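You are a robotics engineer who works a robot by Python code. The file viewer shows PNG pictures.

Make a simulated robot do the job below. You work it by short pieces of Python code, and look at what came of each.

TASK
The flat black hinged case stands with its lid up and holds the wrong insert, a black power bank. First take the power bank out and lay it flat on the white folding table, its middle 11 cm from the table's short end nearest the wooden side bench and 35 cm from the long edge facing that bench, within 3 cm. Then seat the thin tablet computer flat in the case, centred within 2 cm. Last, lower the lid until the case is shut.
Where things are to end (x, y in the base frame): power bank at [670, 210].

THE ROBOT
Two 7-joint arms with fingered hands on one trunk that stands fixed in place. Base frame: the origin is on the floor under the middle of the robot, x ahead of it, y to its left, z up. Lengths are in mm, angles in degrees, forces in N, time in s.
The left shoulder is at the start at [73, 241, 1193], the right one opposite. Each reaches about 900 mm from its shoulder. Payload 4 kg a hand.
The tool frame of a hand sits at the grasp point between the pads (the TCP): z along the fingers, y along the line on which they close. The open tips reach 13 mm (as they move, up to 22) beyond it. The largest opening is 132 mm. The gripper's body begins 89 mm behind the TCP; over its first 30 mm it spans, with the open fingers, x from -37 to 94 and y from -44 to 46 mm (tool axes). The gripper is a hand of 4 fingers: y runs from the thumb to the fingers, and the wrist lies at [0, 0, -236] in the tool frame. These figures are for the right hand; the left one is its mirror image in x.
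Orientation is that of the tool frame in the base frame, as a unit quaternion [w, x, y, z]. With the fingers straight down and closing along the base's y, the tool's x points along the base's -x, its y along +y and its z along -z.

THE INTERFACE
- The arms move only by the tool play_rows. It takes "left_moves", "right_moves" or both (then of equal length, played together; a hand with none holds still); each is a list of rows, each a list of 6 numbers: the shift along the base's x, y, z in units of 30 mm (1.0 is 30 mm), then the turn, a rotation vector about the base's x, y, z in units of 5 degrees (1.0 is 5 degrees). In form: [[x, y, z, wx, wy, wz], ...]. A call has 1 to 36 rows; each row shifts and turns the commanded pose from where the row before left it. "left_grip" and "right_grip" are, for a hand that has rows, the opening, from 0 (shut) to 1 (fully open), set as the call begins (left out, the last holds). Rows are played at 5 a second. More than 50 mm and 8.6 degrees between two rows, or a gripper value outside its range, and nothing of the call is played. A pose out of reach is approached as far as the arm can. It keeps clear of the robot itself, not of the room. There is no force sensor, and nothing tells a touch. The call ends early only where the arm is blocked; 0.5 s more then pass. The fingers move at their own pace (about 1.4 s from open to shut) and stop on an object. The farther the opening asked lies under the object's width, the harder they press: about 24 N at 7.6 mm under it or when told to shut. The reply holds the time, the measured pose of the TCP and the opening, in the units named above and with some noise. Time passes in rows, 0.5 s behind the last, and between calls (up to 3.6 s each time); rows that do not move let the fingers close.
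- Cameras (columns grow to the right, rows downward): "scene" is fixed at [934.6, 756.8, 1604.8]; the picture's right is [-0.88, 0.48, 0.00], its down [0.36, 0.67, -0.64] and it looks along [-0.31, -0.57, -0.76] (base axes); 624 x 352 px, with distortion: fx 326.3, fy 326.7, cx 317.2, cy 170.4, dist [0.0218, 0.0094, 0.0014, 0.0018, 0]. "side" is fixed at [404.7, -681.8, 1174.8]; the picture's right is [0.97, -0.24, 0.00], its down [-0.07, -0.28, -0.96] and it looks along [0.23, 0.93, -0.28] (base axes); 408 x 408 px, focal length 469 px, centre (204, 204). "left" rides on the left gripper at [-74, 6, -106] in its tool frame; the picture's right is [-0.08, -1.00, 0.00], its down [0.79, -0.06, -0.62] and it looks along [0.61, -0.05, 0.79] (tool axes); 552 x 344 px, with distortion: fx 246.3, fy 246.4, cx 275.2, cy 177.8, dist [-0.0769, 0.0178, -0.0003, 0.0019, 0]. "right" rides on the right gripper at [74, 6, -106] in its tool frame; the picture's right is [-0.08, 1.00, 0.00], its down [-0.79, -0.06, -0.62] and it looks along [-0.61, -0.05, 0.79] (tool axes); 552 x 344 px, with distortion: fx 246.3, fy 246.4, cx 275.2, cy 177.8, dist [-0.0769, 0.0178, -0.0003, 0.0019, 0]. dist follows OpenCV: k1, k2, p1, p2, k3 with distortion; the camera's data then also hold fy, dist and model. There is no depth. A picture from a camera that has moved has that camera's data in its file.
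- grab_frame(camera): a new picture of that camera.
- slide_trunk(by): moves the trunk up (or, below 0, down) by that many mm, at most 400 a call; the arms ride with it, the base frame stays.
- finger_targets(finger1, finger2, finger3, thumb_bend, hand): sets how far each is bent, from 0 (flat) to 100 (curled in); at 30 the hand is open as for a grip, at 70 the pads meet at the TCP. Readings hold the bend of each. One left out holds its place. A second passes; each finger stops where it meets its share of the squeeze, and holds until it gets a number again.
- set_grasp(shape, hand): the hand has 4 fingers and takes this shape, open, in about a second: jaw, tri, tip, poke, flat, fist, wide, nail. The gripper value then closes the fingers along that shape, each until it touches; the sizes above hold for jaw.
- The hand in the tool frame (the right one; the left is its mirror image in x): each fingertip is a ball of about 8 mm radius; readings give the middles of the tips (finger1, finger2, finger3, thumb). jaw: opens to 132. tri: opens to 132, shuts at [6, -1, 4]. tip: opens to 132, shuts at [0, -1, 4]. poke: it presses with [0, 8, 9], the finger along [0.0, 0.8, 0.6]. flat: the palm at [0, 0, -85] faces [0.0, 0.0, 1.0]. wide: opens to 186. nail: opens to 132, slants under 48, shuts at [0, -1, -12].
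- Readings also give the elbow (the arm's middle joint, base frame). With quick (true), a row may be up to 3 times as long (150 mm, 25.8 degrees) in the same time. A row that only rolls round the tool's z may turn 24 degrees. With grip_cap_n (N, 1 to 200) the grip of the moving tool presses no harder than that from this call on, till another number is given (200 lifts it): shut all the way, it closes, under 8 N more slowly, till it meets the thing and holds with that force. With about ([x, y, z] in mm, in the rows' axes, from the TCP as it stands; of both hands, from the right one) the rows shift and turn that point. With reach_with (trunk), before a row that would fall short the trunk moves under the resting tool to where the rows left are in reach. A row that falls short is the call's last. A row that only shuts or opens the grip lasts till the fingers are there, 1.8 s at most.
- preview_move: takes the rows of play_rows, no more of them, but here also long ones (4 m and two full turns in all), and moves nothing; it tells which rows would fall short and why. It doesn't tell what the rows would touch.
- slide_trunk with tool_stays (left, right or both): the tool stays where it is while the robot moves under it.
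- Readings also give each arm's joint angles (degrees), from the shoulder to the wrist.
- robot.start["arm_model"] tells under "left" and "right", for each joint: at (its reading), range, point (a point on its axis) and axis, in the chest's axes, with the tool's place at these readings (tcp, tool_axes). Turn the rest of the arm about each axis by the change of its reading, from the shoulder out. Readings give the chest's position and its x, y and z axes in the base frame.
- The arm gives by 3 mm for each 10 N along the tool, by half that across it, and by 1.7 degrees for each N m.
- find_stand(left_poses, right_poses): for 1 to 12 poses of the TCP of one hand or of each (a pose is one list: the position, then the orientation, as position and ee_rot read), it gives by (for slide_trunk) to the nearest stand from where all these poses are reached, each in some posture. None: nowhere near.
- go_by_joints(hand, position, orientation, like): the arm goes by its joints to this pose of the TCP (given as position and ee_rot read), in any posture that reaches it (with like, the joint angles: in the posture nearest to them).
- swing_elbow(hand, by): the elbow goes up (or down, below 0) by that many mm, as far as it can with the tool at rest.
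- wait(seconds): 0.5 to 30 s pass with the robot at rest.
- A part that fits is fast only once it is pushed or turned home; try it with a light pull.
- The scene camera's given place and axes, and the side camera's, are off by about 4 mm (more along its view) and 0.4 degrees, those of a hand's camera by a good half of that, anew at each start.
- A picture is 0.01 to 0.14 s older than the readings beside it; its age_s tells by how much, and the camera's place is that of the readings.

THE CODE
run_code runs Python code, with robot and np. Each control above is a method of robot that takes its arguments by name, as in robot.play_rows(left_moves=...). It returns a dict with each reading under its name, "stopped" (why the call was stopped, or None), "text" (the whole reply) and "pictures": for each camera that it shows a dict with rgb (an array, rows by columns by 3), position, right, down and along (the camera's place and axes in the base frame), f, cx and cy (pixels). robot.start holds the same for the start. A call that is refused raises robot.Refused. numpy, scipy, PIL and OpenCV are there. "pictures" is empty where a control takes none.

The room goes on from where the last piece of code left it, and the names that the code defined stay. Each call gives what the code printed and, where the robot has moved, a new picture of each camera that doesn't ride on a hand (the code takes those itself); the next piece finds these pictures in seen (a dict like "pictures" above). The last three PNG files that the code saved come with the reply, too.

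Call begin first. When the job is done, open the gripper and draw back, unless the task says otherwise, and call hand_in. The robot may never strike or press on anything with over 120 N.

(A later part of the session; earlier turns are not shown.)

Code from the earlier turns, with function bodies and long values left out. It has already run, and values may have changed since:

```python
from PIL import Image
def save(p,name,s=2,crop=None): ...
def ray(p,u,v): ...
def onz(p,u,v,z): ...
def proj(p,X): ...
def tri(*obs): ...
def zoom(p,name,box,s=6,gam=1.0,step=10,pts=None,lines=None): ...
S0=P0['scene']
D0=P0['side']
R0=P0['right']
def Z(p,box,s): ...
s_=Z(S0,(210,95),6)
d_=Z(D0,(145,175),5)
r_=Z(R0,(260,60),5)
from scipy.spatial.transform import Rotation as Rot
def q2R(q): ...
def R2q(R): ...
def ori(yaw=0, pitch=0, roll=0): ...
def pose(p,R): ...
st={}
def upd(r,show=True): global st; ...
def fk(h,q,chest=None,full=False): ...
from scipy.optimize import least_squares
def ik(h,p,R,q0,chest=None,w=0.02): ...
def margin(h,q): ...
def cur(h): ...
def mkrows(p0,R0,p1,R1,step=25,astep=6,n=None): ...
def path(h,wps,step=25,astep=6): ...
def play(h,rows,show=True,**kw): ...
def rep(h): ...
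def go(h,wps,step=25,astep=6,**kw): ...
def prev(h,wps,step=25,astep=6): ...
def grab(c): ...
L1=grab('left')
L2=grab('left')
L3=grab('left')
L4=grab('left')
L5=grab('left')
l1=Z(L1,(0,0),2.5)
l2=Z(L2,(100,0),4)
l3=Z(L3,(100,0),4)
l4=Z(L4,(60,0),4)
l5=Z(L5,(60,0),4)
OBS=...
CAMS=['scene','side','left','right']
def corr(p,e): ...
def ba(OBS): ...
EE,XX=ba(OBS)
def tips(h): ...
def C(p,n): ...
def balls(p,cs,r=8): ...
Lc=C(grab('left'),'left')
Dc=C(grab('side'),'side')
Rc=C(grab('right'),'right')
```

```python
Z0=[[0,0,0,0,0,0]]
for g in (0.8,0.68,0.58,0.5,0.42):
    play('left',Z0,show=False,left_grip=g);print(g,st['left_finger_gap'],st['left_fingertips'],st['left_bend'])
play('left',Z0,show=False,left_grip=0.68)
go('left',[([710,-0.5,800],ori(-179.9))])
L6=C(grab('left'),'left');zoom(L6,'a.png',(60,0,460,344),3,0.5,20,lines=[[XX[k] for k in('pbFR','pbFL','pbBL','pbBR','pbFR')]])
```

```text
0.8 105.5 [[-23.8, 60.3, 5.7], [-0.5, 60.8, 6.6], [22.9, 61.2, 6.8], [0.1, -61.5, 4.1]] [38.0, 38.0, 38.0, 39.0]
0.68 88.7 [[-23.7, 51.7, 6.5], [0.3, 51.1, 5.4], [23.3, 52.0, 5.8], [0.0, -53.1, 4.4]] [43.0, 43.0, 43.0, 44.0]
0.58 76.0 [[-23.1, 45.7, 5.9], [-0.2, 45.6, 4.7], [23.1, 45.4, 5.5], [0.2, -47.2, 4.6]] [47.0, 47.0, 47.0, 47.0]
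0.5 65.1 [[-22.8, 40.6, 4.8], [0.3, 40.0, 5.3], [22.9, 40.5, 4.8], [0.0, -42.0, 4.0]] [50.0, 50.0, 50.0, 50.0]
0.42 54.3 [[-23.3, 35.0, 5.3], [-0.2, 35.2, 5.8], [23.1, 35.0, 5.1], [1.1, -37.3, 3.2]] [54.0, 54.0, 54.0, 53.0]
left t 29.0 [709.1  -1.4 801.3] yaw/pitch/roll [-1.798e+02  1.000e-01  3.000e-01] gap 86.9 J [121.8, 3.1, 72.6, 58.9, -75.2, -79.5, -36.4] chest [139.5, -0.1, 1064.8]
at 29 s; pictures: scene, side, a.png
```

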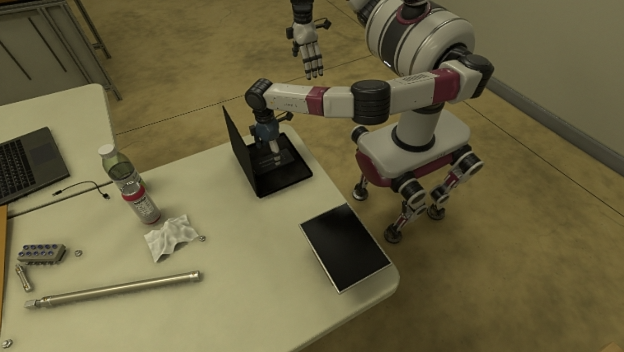

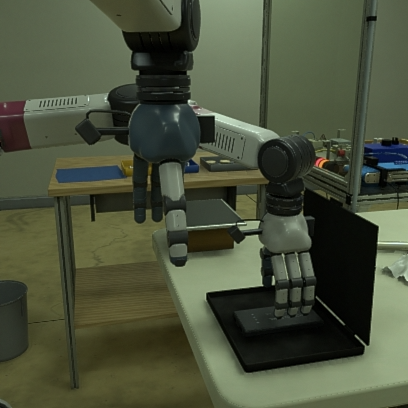

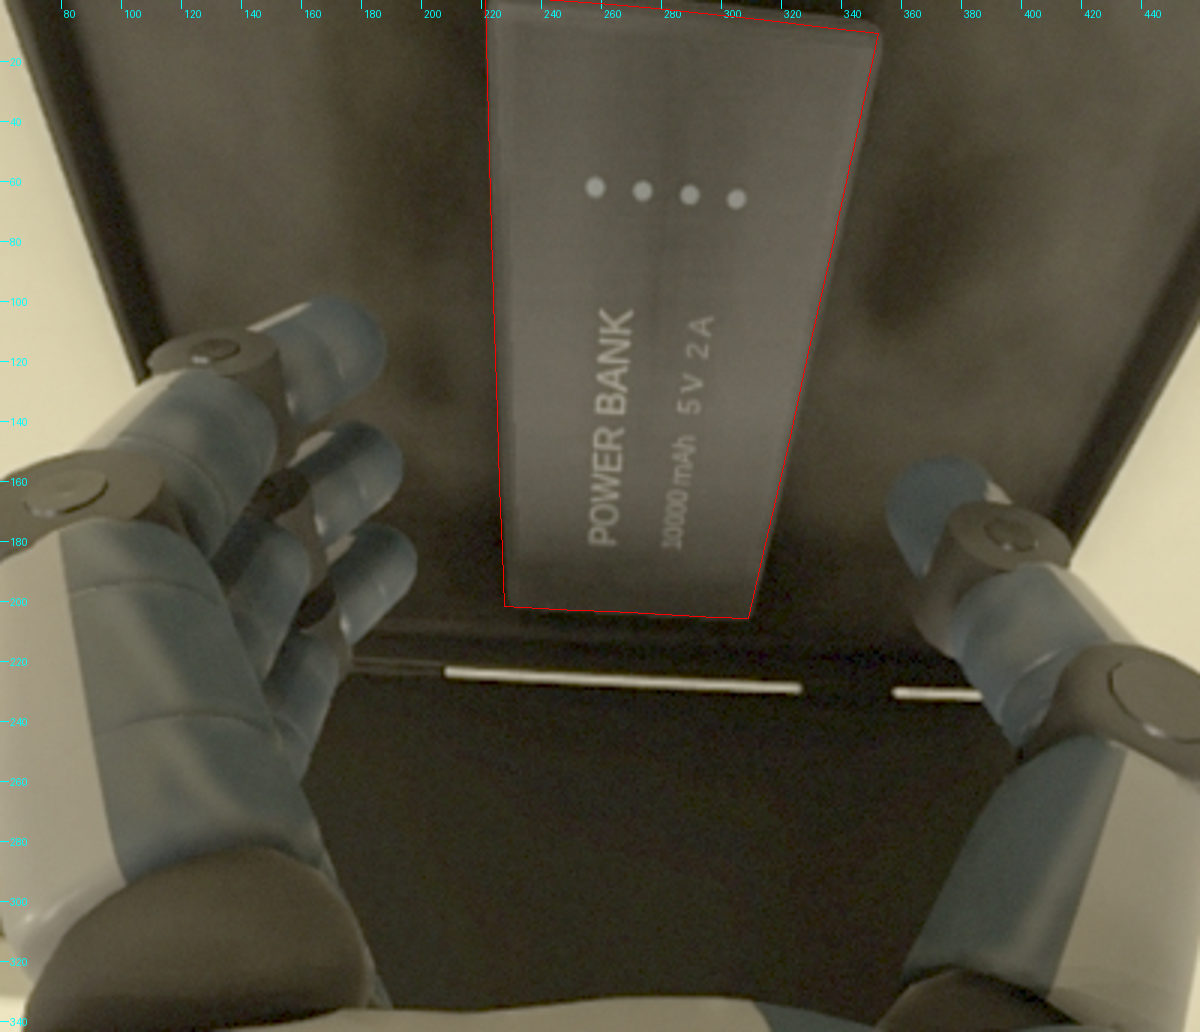

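```python
cmd={}
def sync(h,n=3):
    ps=[];Rs=[]
    for i in range(n):
        upd(robot.wait(seconds=0.5),False);p,R=cur(h);ps.append(p);Rs.append(R)
    cmd[h]=(np.mean(ps,0),Rot.concatenate(Rs).mean());return cmd[h][0].round(1)
def path(h,wps,step=25,astep=6):
    p,R=cmd[h] if h in cmd else cur(h);rows=[]
    for p1,R1 in wps:
        R1=R if R1 is None else R1; p1=p if p1 is None else np.array(p1,float)
        rows+=mkrows(p,R,p1,R1,step,astep);p,R=p1,R1
    path.end=(p,R)
    return rows
def go(h,wps,step=25,astep=6,show=True,hold=0,**kw):
    rows=path(h,wps,step,astep)+Z0*hold;end=path.end
    r=play(h,rows,show=False,**kw)
    cmd[h]=end
    p,R=cur(h)
    if r['stopped'] or 'short' in r['text']: cmd[h]=(p,R)
    if show: print(h,'cmd',end[0].round(1),'meas-cmd',(p-end[0]).round(1),'rot err',(R*end[1].inv()).as_rotvec(degrees=True).round(1),'gap',st[h+'_finger_gap'],'tipz',tips(h)[:,2].round(1),'t',st['t'])
    return r
print(sync('left'))
for z in (775,767,764,762,760):
    go('left',[([710,-1,z],ori(180))],step=10,hold=1)
    if cur('left')[0][2]-z>1.5: break
print(st['left_fingertips'])
Dc=C(grab('side'),'side');zoom(Dc,'a.png',(200,250,380,380),7,0.5,20,lines=balls(Dc,tips('left')))
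L7=C(grab('left'),'left');zoom(L7,'b.png',(60,0,500,344),3,0.5,20)
```

```text
[709.4  -1.3 800.9]
left cmd [710.  -1. 775.] meas-cmd [ 1.5  1.4 -0.1] rot err [ 0.1  0.1 -0.1] gap 86.9 tipz [769.6 770.8 769.6 771.4] t 31.7
left cmd [710.  -1. 767.] meas-cmd [ 0.1  0.  -1.3] rot err [ 0.1 -0.  -0.1] gap 86.9 tipz [760.4 761.6 760.5 762.2] t 32.3
left cmd [710.  -1. 764.] meas-cmd [ 1.3 -1.  -1.1] rot err [ 0.1  0.1 -0.1] gap 86.9 tipz [757.6 758.8 757.6 759.4] t 32.9
left cmd [710.  -1. 762.] meas-cmd [ 0.9  0.8 -0.8] rot err [ 0.1  0.1 -0.1] gap 86.9 tipz [755.9 757.1 755.9 757.7] t 33.4
left cmd [710.  -1. 760.] meas-cmd [0.7 0.  0.8] rot err [ 0.1  0.1 -0.1] gap 86.9 tipz [755.5 756.7 755.5 757.3] t 33.9
[[-23.4, 51.4, 5.2], [-0.1, 51.6, 4.0], [23.5, 51.7, 5.1], [0.3, -53.9, 3.6]]
at 34 s; pictures: scene, side, a.png, b.png
```

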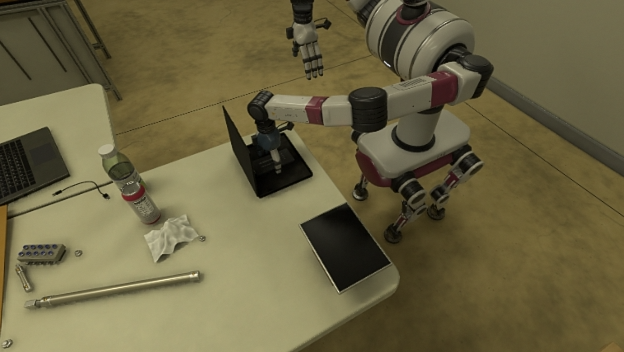

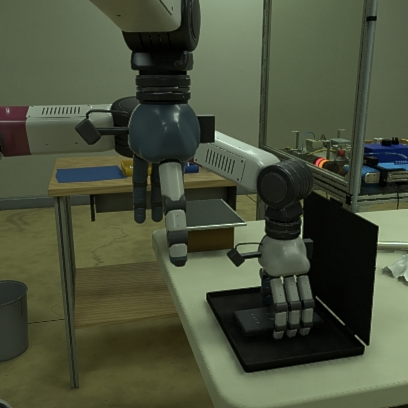

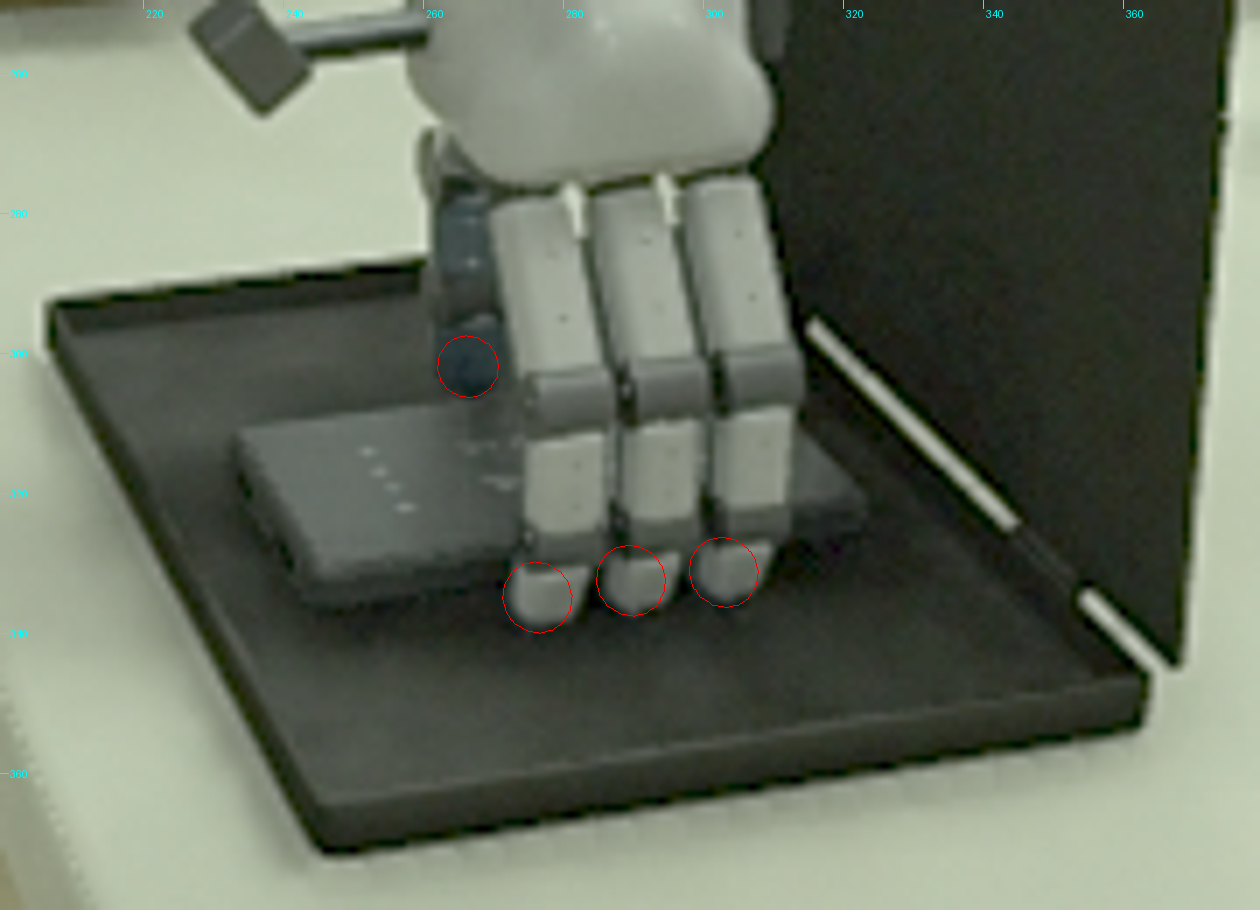

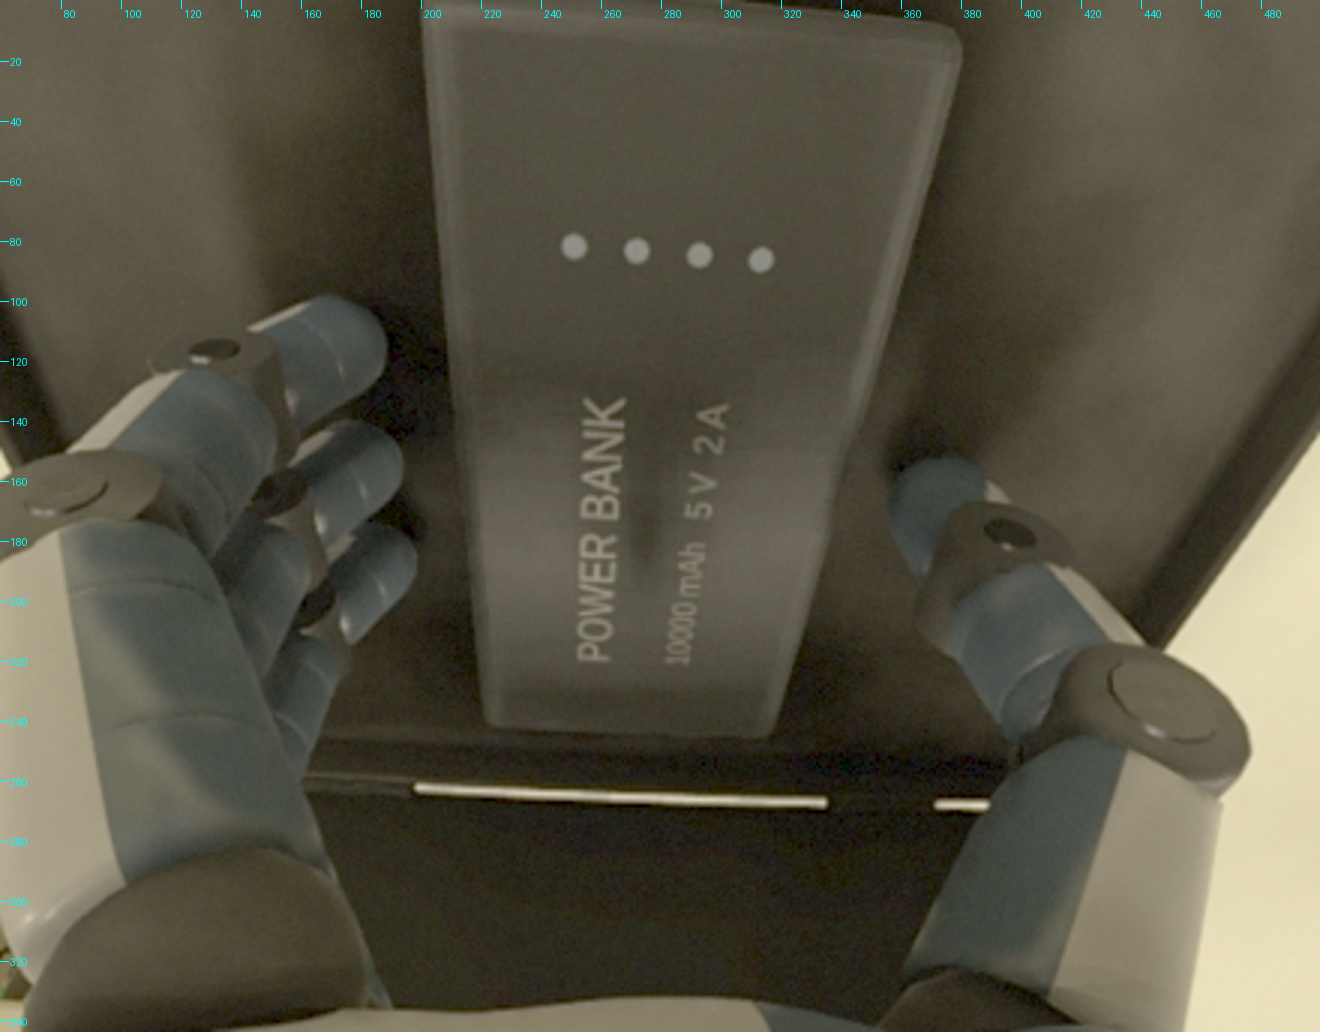

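```python
for z in (758.5,757,755.5):
    f0=np.array(st['left_fingertips'])
    go('left',[([710,-1.5,z],ori(180))],step=10,hold=2)
    f1=np.array(st['left_fingertips']);print(f1.tolist(),st['left_joint angles'])
    if np.abs(f1-f0).max()>0.25 or cur('left')[0][2]-z>2: break
L8=C(grab('left'),'left');zoom(L8,'b.png',(60,0,500,344),3,0.5,20)
```

```text
left cmd [710.   -1.5 758.5] meas-cmd [2.9 1.2 0.6] rot err [ 0.1  0.1 -0.1] gap 86.9 tipz [753.8 755.  753.8 755.6] t 34.6
[[-23.4, 51.4, 5.2], [-0.1, 51.6, 4.0], [23.5, 51.7, 5.1], [0.3, -53.9, 3.6]] [118.1, 2.7, 71.6, 58.0, -77.7, -76.4, -36.9]
left cmd [710.   -1.5 757. ] meas-cmd [2.9 1.2 1.7] rot err [-0.1 -0.1 -0.2] gap 86.7 tipz [753.9 753.5 754.1 755. ] t 35.4
[[-23.2, 52.7, 4.9], [0.3, 52.2, 5.3], [23.2, 53.5, 4.8], [0.3, -53.9, 3.6]] [118.0, 2.8, 71.6, 58.1, -77.6, -76.2, -36.9]
at 35 s; pictures: scene, side, b.png
```

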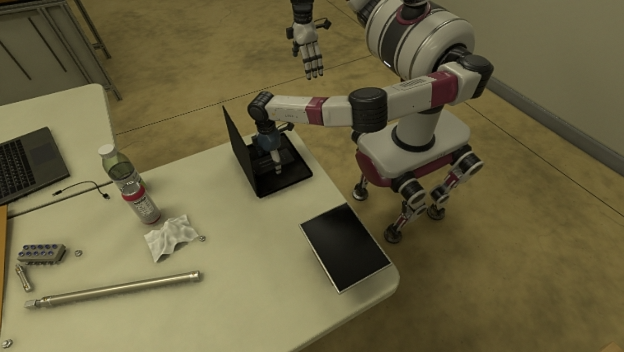

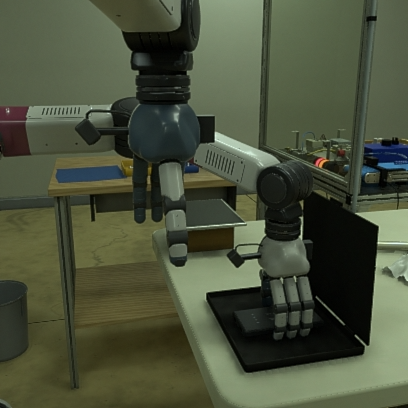

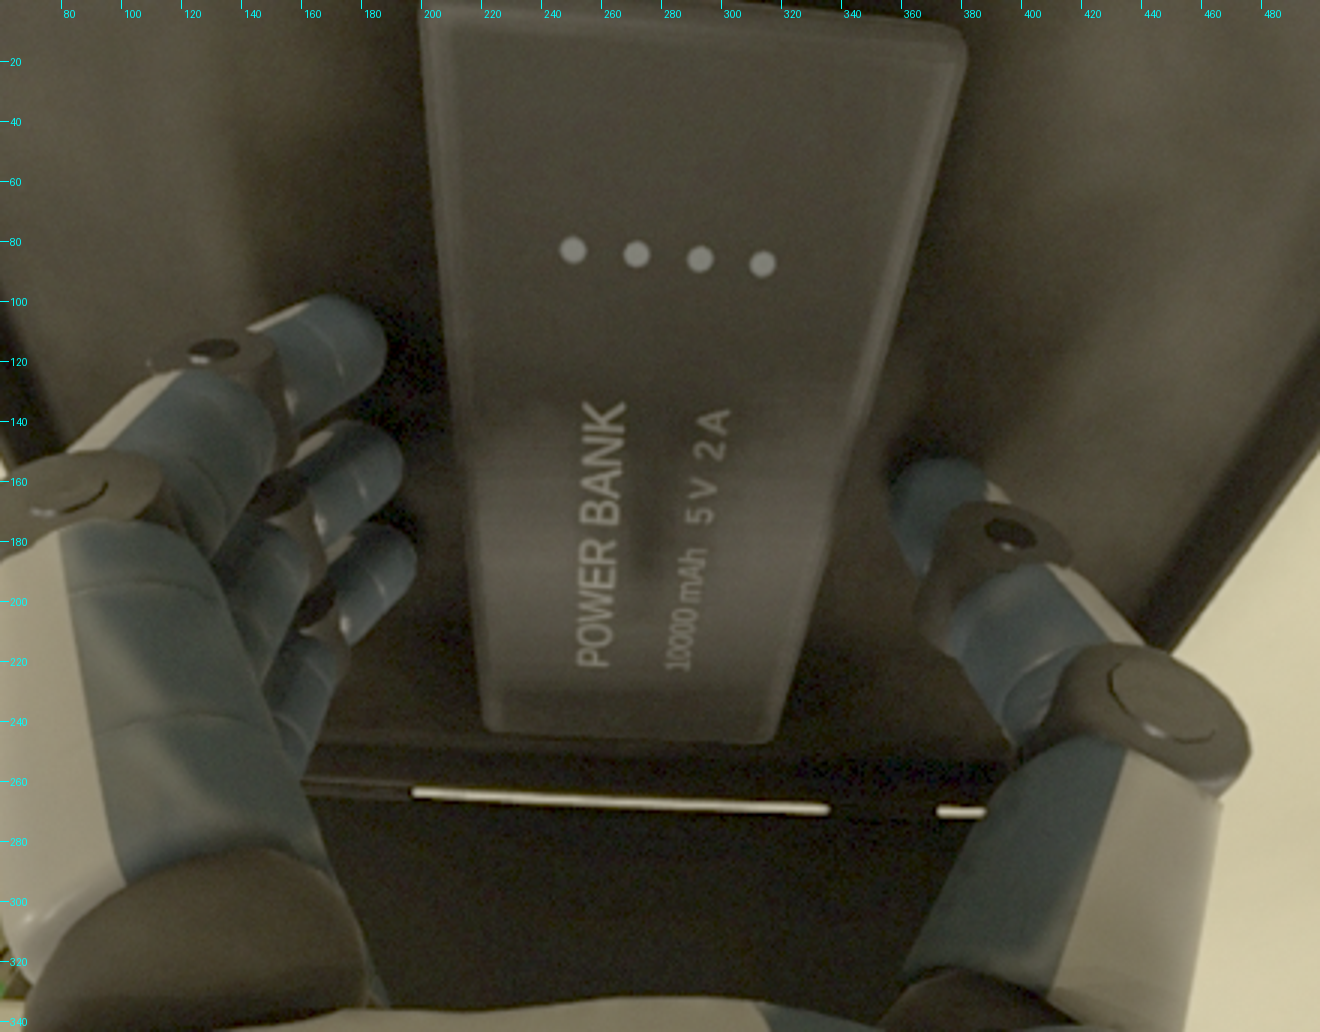

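```python
go('left',[([709,-2,760.3],ori(180))],hold=1)
go('left',[(None,None)],left_grip=0.4,hold=4)
print(st['left_fingertips'])
go('left',[([709,-2,785],ori(180))],step=7,hold=1)
print(st['left_fingertips'])
Dc=C(grab('side'),'side');zoom(Dc,'a.png',(200,250,380,380),7,0.5,20)
L8=C(grab('left'),'left');zoom(L8,'b.png',(60,0,500,344),3,0.5,20)
```

```text
left cmd [709.   -2.  760.3] meas-cmd [ 0.5  0.2 -0.6] rot err [-0.1 -0.1 -0.2] gap 89.3 tipz [754.9 754.5 755.1 756. ] t 36.0
left cmd [709.   -2.  760.3] meas-cmd [ 0.8  0.2 -0.9] rot err [-0.  -0.1 -0.2] gap 63.7 tipz [754.7 754.5 754.  756.5] t 37.8
[[-23.2, 37.5, 4.7], [0.2, 36.8, 4.9], [23.4, 37.1, 5.4], [0.4, -43.8, 2.9]]
left cmd [709.  -2. 785.] meas-cmd [ 1.2  0.9 -0.6] rot err [-0.  -0.2 -0.2] gap 63.7 tipz [779.6 779.5 779.1 781.5] t 39.0
[[-23.2, 37.5, 4.7], [0.2, 36.8, 4.9], [23.4, 37.1, 5.4], [0.4, -43.8, 2.9]]
at 39 s; pictures: scene, side, a.png, b.png
```

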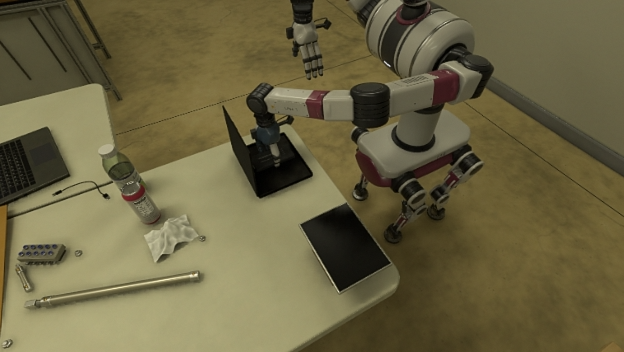

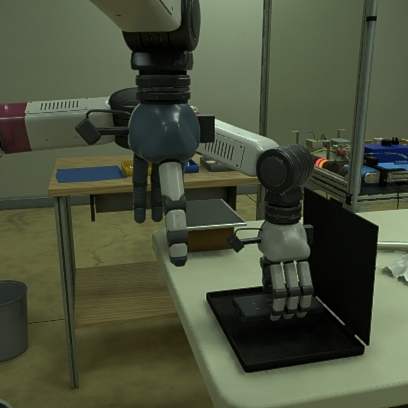

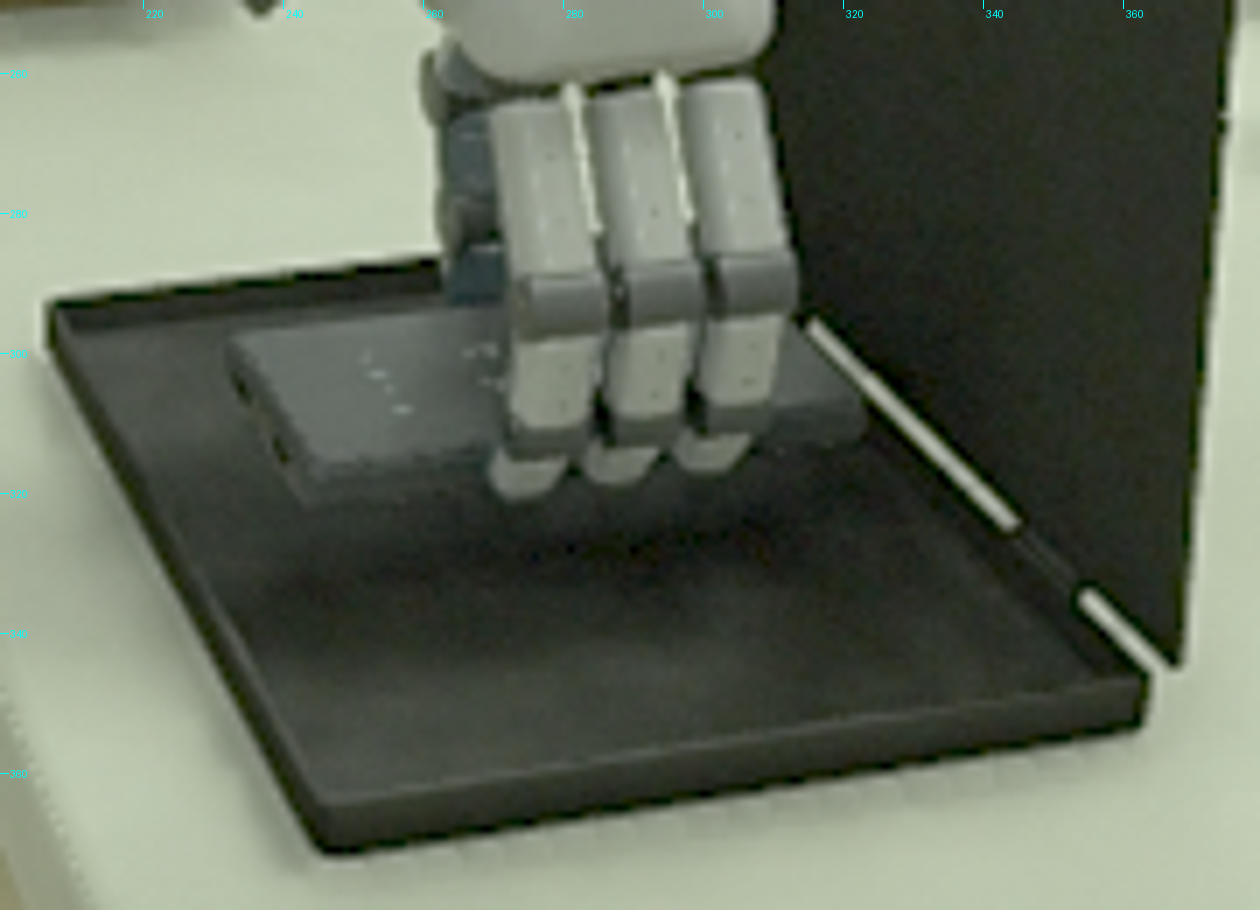

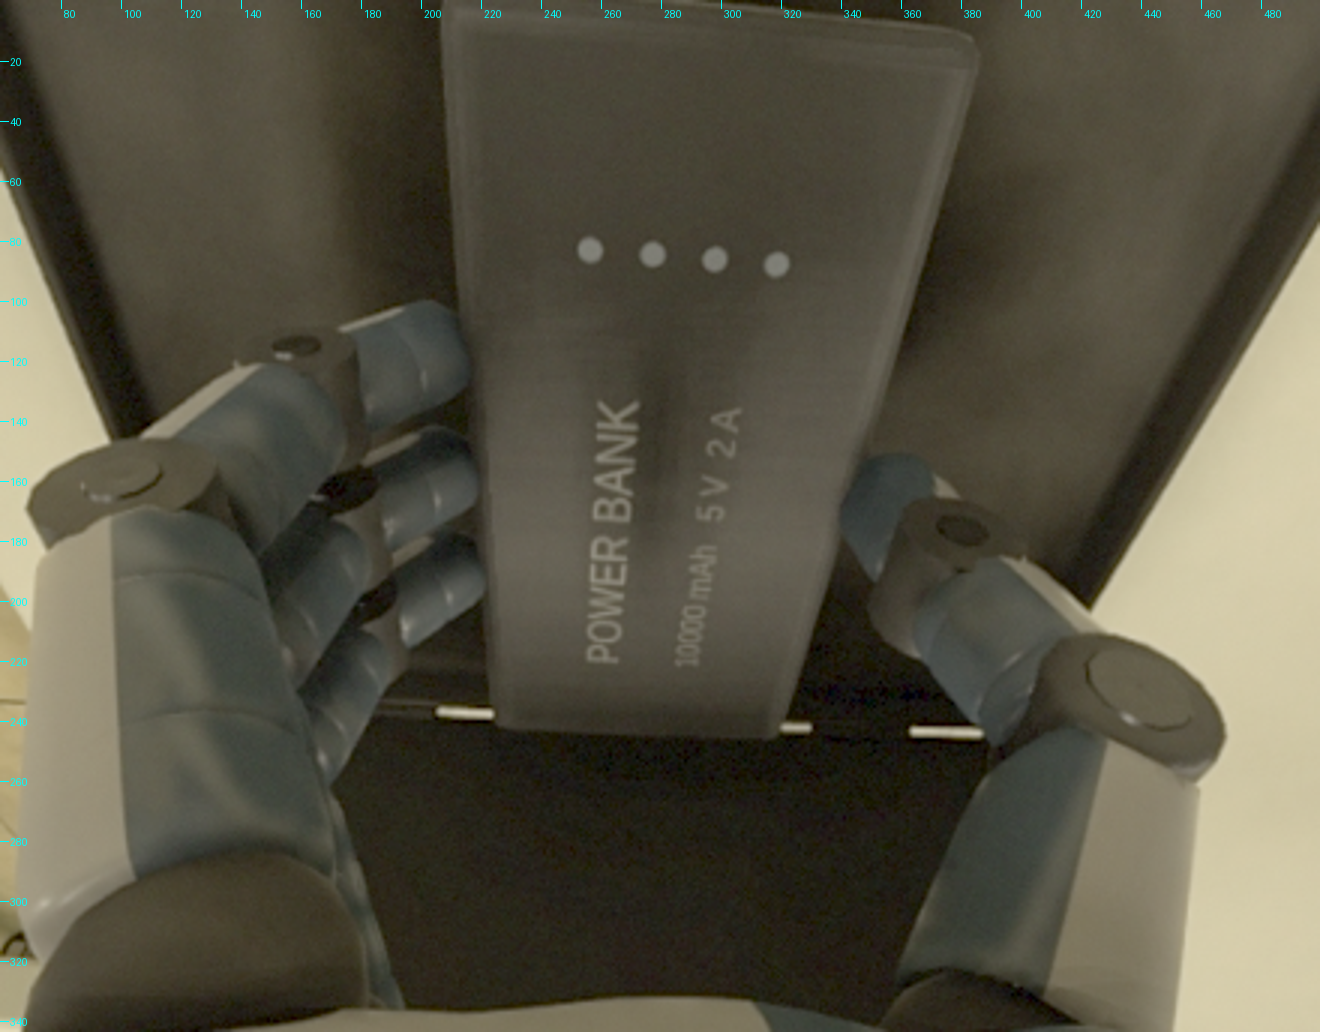

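```python
w=[([700,0,800],ori(180)),([670,207,800],ori(180)),([669.5,207,764],ori(180))]
prev('left',w)
go('left',w,step=15,hold=1)
for z in (759,757,755.5,754,752.5):
    f0=np.array(st['left_fingertips'])
    go('left',[([669.5,207,z],ori(180))],step=10,hold=2)
    f1=np.array(st['left_fingertips']);print(f1.tolist(),st['left_joint angles'])
    if np.abs(f1-f0).max()>0.25 or cur('left')[0][2]-z>2: break
L8=C(grab('left'),'left');zoom(L8,'b.png',(60,0,500,344),3,0.5,20)
```

```text
every row is in reach
left fingertips at the last pose, as now bent (base frame): [[648.0, 170.0, 759.0], [671.0, 170.0, 759.0], [694.0, 170.0, 759.0], [671.0, 251.0, 761.0]]
left cmd [669.5 207.  764. ] meas-cmd [0.3 0.5 1.8] rot err [-0.  -0.1 -0.2] gap 63.7 tipz [761.1 760.9 760.4 762.9] t 43.2
left cmd [669.5 207.  759. ] meas-cmd [-0.2  0.4  0.4] rot err [-0.  -0.1 -0.2] gap 63.7 tipz [754.7 754.5 754.  756.5] t 43.9
[[-23.2, 37.5, 4.7], [0.2, 36.8, 4.9], [23.4, 37.1, 5.4], [0.4, -43.8, 2.9]] [124.0, 35.8, 66.7, 88.3, -82.0, -72.4, -40.4]
left cmd [669.5 207.  757. ] meas-cmd [1.2 0.2 1.6] rot err [-0.  -0.1 -0.2] gap 63.7 tipz [753.9 753.7 753.2 755.7] t 44.6
[[-23.2, 37.5, 4.7], [0.2, 36.8, 4.9], [23.4, 37.1, 5.4], [0.4, -43.8, 2.9]] [123.9, 35.8, 66.6, 88.3, -82.1, -72.2, -40.4]
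left cmd [669.5 207.  755.5] meas-cmd [0.9 0.7 0.7] rot err [-0.  -0.1 -0.2] gap 63.7 tipz [751.5 751.3 750.8 753.3] t 45.3
[[-23.2, 37.5, 4.7], [0.2, 36.8, 4.9], [23.4, 37.1, 5.4], [0.4, -43.8, 2.9]] [123.7, 35.7, 66.5, 88.2, -82.2, -72.0, -40.4]
left cmd [669.5 207.  754. ] meas-cmd [1.3 0.7 1.6] rot err [-0.  -0.1 -0.2] gap 63.7 tipz [750.9 750.7 750.2 753.4] t 46.0
[[-23.2, 37.5, 4.7], [0.2, 36.8, 4.9], [23.4, 37.1, 5.4], [0.3, -45.0, 2.2]] [123.6, 35.6, 66.5, 88.1, -82.2, -71.9, -40.5]
at 46 s; pictures: scene, side, b.png
```

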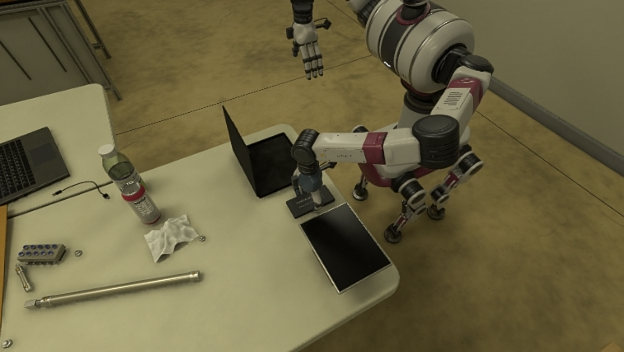

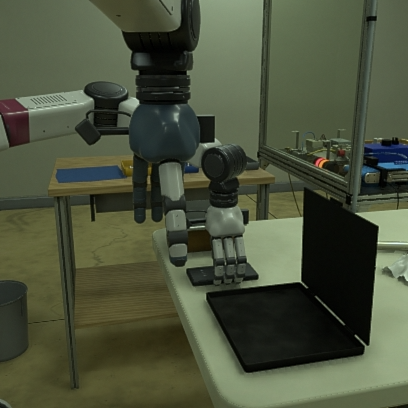

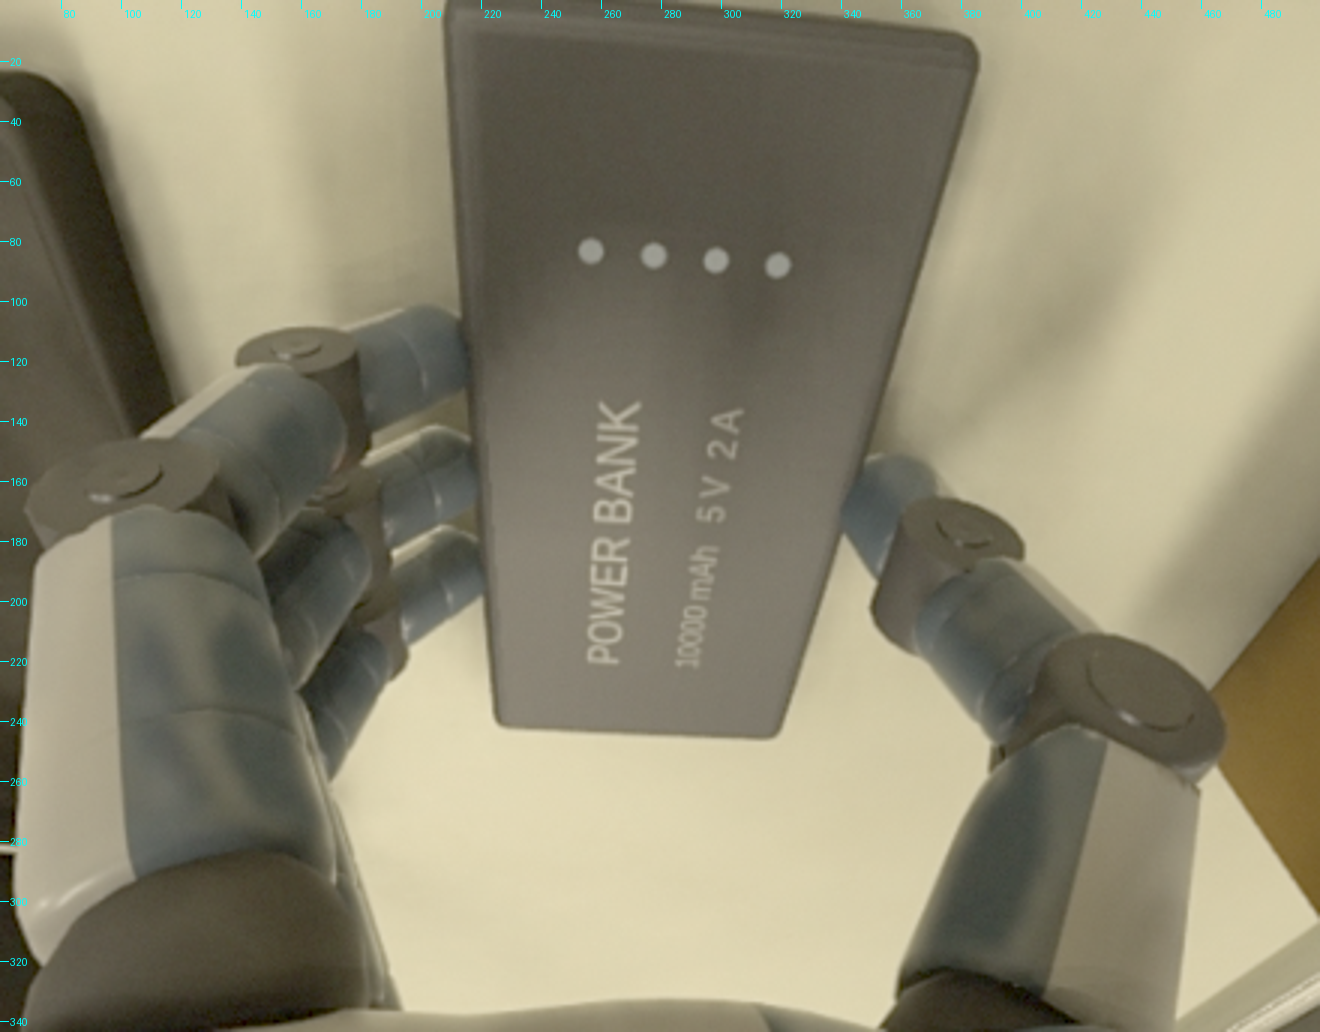

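```python
go('left',[([669.5,207,755],None)],left_grip=0.66,hold=3)
go('left',[([669.5,207,790],None),([669.5,200,880],None)],step=15,hold=1)
L9=C(grab('left'),'left')
pb=np.array([[600,176,755],[600,244,755],[740,244,755],[740,176,755],[600,176,755]],float)
zoom(L9,'b.png',(0,0,552,344),2,0.6,20,lines=[pb])
print(robot.set_grasp(shape='wide',hand='left')['text'])
```

```text
left cmd [669.5 207.  755. ] meas-cmd [ 0.6  0.8 -1. ] rot err [-0.  -0.1 -0.2] gap 85.8 tipz [748.9 749.1 749.2 751.3] t 47.3
left cmd [669.5 200.  880. ] meas-cmd [ 2.6  0.8 -0.4] rot err [ 0.1 -0.1 -0.3] gap 86.0 tipz [874.3 874.6 874.7 877. ] t 49.8
t: 50.7
left_position: [672.1, 200.9, 879.8]
left_ee_rot: [-0.002, 1.0, -0.002, 0.0]
left_finger_gap: 183.2
left_shape: wide
left_bend: [4.0, 4.0, 5.0, 0.0]
left_fingertips: [[-23.3, 101.7, -12.6], [-0.1, 100.7, -12.4], [22.0, 99.8, -11.1], [0.7, -99.6, -14.6]]
left_joint angles: [134.6, 35.7, 71.1, 87.7, -74.0, -83.7, -41.7]
left_elbow: [442.0, 416.8, 1145.0]
right_position: [491.4, -160.5, 988.2]
right_ee_rot: [-0.001, 0.0, 1.0, -0.002]
right_finger_gap: 131.8
right_shape: jaw
right_bend: [30.0, 30.0, 30.0, 30.0]
right_fingertips: [[23.2, 73.8, 4.8], [-0.5, 74.3, 4.8], [-23.1, 73.7, 4.6], [0.2, -75.5, 3.2]]
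right_joint angles: [170.1, 37.8, 57.1, 120.1, 129.0, 76.9, 154.9]
right_elbow: [335.1, -434.7, 1280.5]
trunk travel left (down, up): [-75.0, 276.0]
chest position: [139.9, 0.4, 1063.2]
chest axes: [[0.9046, 0.0, -0.4262], [0.0, 1.0, 0.0], [0.4262, 0.0, 0.9046]]
at 51 s; pictures: scene, side, b.png
```

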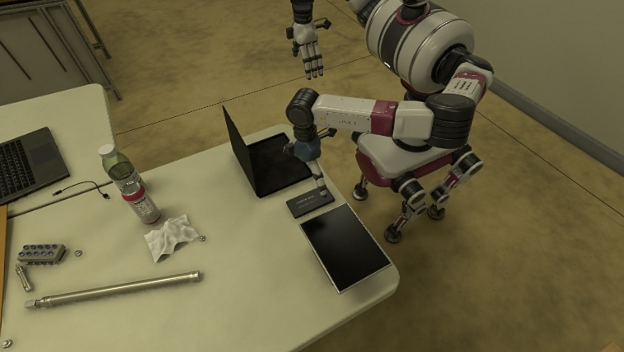

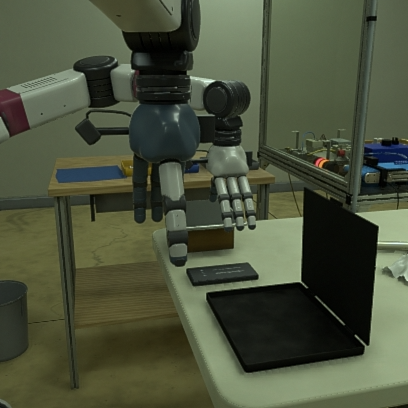

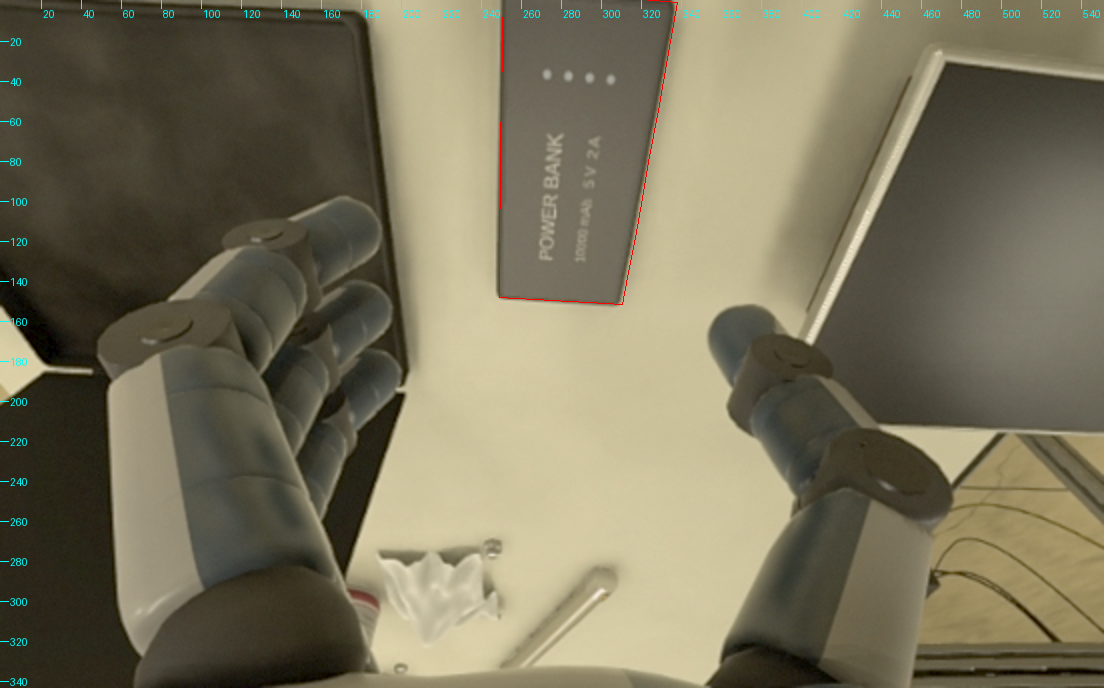

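```python
upd(robot.wait(seconds=0.5),False)
WT={}
for g in (0.95,0.9,0.86,0.82,0.78):
    go('left',[(None,None)],show=False,left_grip=g,hold=1);WT[g]=np.array(st['left_fingertips']);print(g,st['left_finger_gap'],st['left_fingertips'],st['left_bend'])
go('left',[(None,None)],show=False,left_grip=1)
L2c,L3c,L4c,L5c=[C(p,'left') for p in(L2,L3,L4,L5)]
zoom(L3c,'a.png',(155,235,205,275),16,0.8,5);zoom(L3c,'b.png',(320,240,370,280),16,0.8,5)
a=Image.open('a.png');b=Image.open('b.png');c=Image.new('RGB',(1600,640));c.paste(a,(0,0));c.paste(b,(800,0));c.save('a.png')
zoom(L4c,'b.png',(100,0,170,70),11,0.4,5);zoom(L4c,'c.png',(330,15,400,85),11,0.4,5)
a=Image.open('b.png');b=Image.open('c.png');c=Image.new('RGB',(1540,770));c.paste(a,(0,0));c.paste(b,(770,0));c.save('b.png')
import os;os.remove('c.png')
```

```text
0.95 175.6 [[-23.4, 96.5, -9.4], [0.3, 96.3, -9.2], [23.3, 96.6, -9.6], [-0.1, -97.2, -12.4]] [9.0, 9.0, 9.0, 0.0]
0.9 166.1 [[-23.2, 91.1, -6.1], [-0.4, 90.9, -6.5], [23.2, 89.7, -5.4], [-0.6, -91.6, -8.5]] [14.0, 14.0, 15.0, 0.0]
0.86 158.4 [[-23.2, 87.7, -3.2], [0.2, 88.6, -2.5], [23.0, 87.9, -4.6], [-0.9, -89.0, -5.2]] [17.0, 17.0, 17.0, 8.0]
0.82 151.5 [[-22.6, 83.8, -0.3], [-0.3, 84.3, -0.8], [22.8, 83.0, -1.0], [0.8, -85.7, -2.8]] [21.0, 21.0, 20.0, 14.0]
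0.78 144.9 [[-22.7, 80.9, 1.2], [-0.6, 81.0, 0.6], [23.0, 80.9, 1.4], [-0.5, -82.4, -0.2]] [24.0, 24.0, 24.0, 17.0]
at 58 s; pictures: scene, side, a.png, b.png
```

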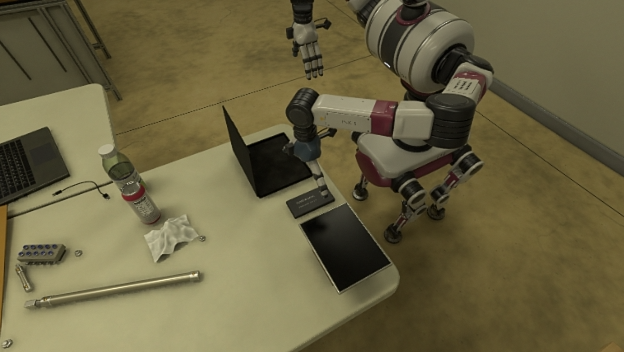

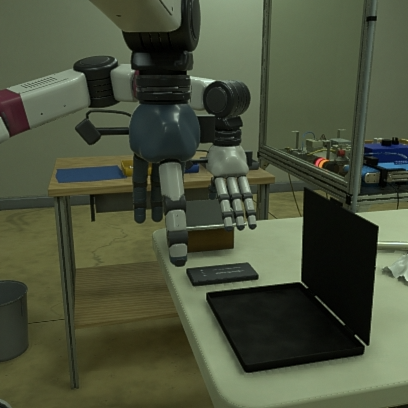

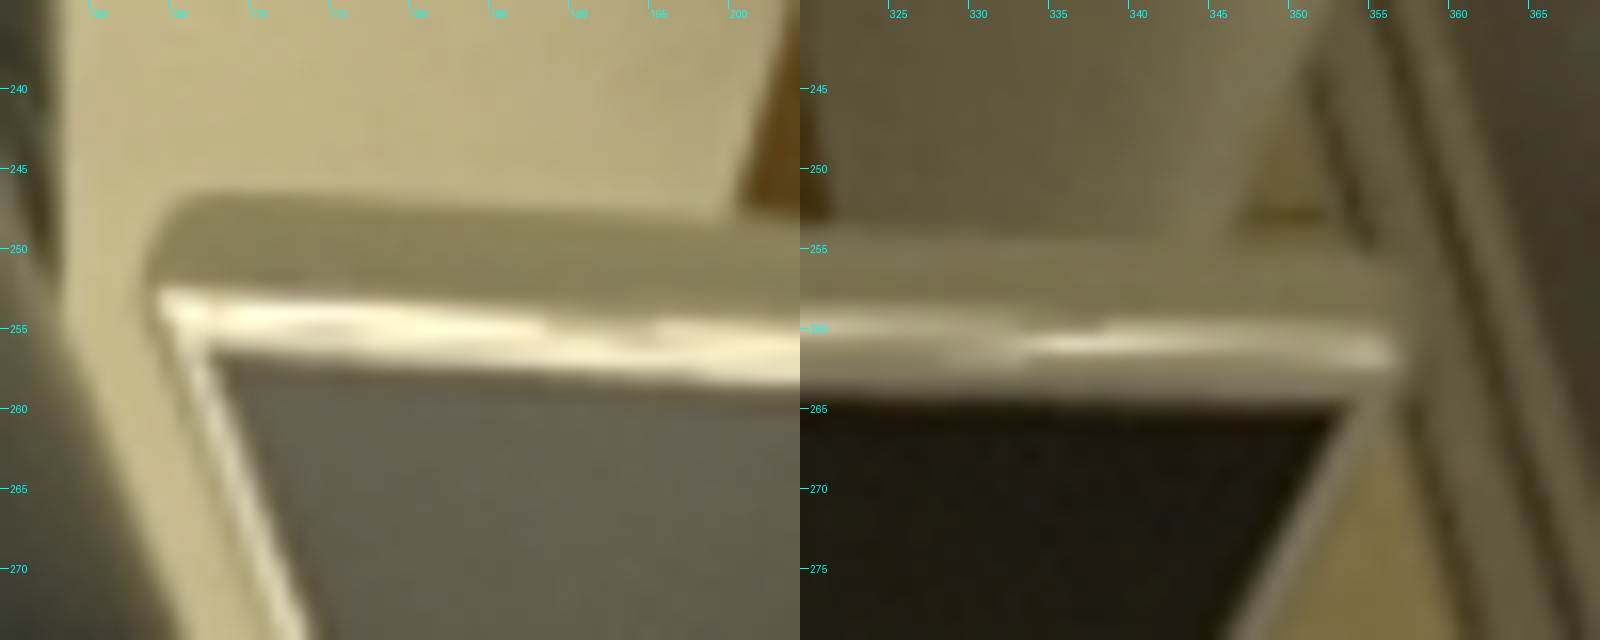

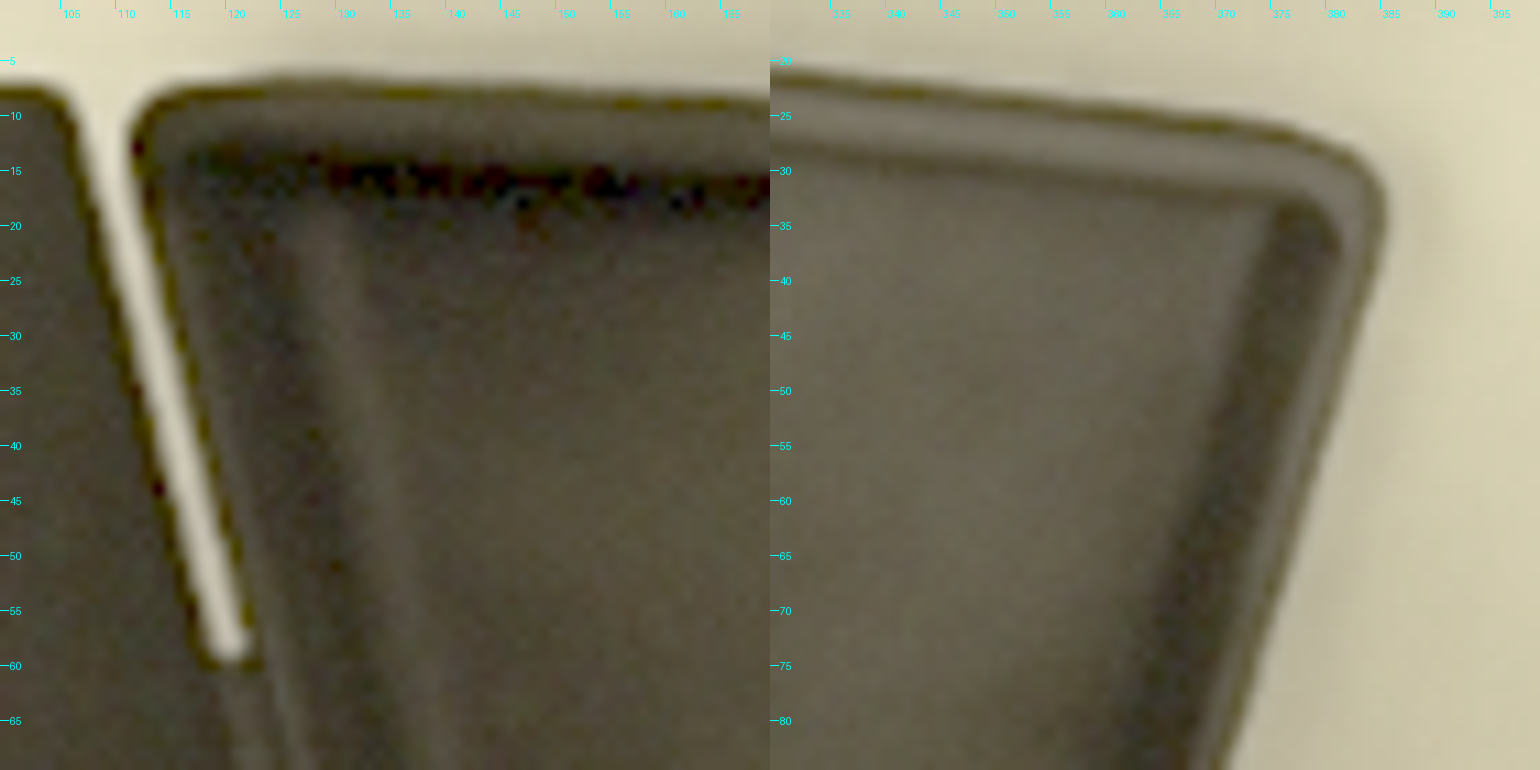

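```python
def ony(p,u,v,y):
    o,r=ray(p,u,v); return o+r*(y-o[1])/r[1]
def onx(p,u,v,x):
    o,r=ray(p,u,v); return o+r*(x-o[0])/r[0]
print('screen',onz(L3c,167.5,257,823).round(1),onz(L3c,354.3,264.7,823).round(1))
for uv in ((163.5,252),(357.6,261),(180,247),(180,257.7),(340,254.4),(340,264.5)): print(uv,ony(L3c,*uv,311.7).round(1))
for n,uv in dict(back_out=(120.2,50),back_in=(123.8,50),front_in=(375.8,60),front_out=(378.6,60),right_out=(350,23.5),right_in=(350,29.5)).items(): print(n,onz(L4c,*uv,758).round(1))
for n,uv in dict(backfloor=(133,50),frontfloor=(369,60)).items(): print(n,onz(L4c,*uv,746.5).round(1))
go('left',[([690,100,900],ori(-135)),([700,30,830],ori(-90))],astep=8)
L10=C(grab('left'),'left')
zoom(L10,'a.png',(40,0,500,344),3,0.45,20,lines=[[[611.5,-118.5,758],[611.5,117.5,758],[807.5,117.5,758],[807.5,-118.5,758]]])
Dc=C(grab('side'),'side');zoom(Dc,'b.png',(200,170,400,380),6,0.5,20,lines=balls(Dc,tips('left')))
```

```text
screen [756.  314.2 823. ] [605.7 313.  823. ]
(163.5, 252) [759.6 311.7 820.3]
(357.6, 261) [602.6 311.7 820.3]
(180, 247) [747.9 311.7 814.6]
(180, 257.7) [745.1 311.7 824.5]
(340, 254.4) [616.2 311.7 814.4]
(340, 264.5) [618.2 311.7 824. ]
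back_out [807.1 -90.6 758. ]
back_in [804.2 -90.7 758. ]
front_in [613.3 -96.3 758. ]
front_out [611.1 -96.5 758. ]
right_out [ 639.1 -118.5  758. ]
right_in [ 638.2 -114.8  758. ]
backfloor [803.1 -88.5 746.5]
frontfloor [614.1 -93.6 746.5]
left cmd [700.  30. 830.] meas-cmd [ 1.6 -1.4  1.9] rot err [ 0.2  0.2 -0. ] gap 185.9 tipz [844.  843.8 843.3 849. ] t 60.9
at 61 s; pictures: scene, side, a.png, b.png
```

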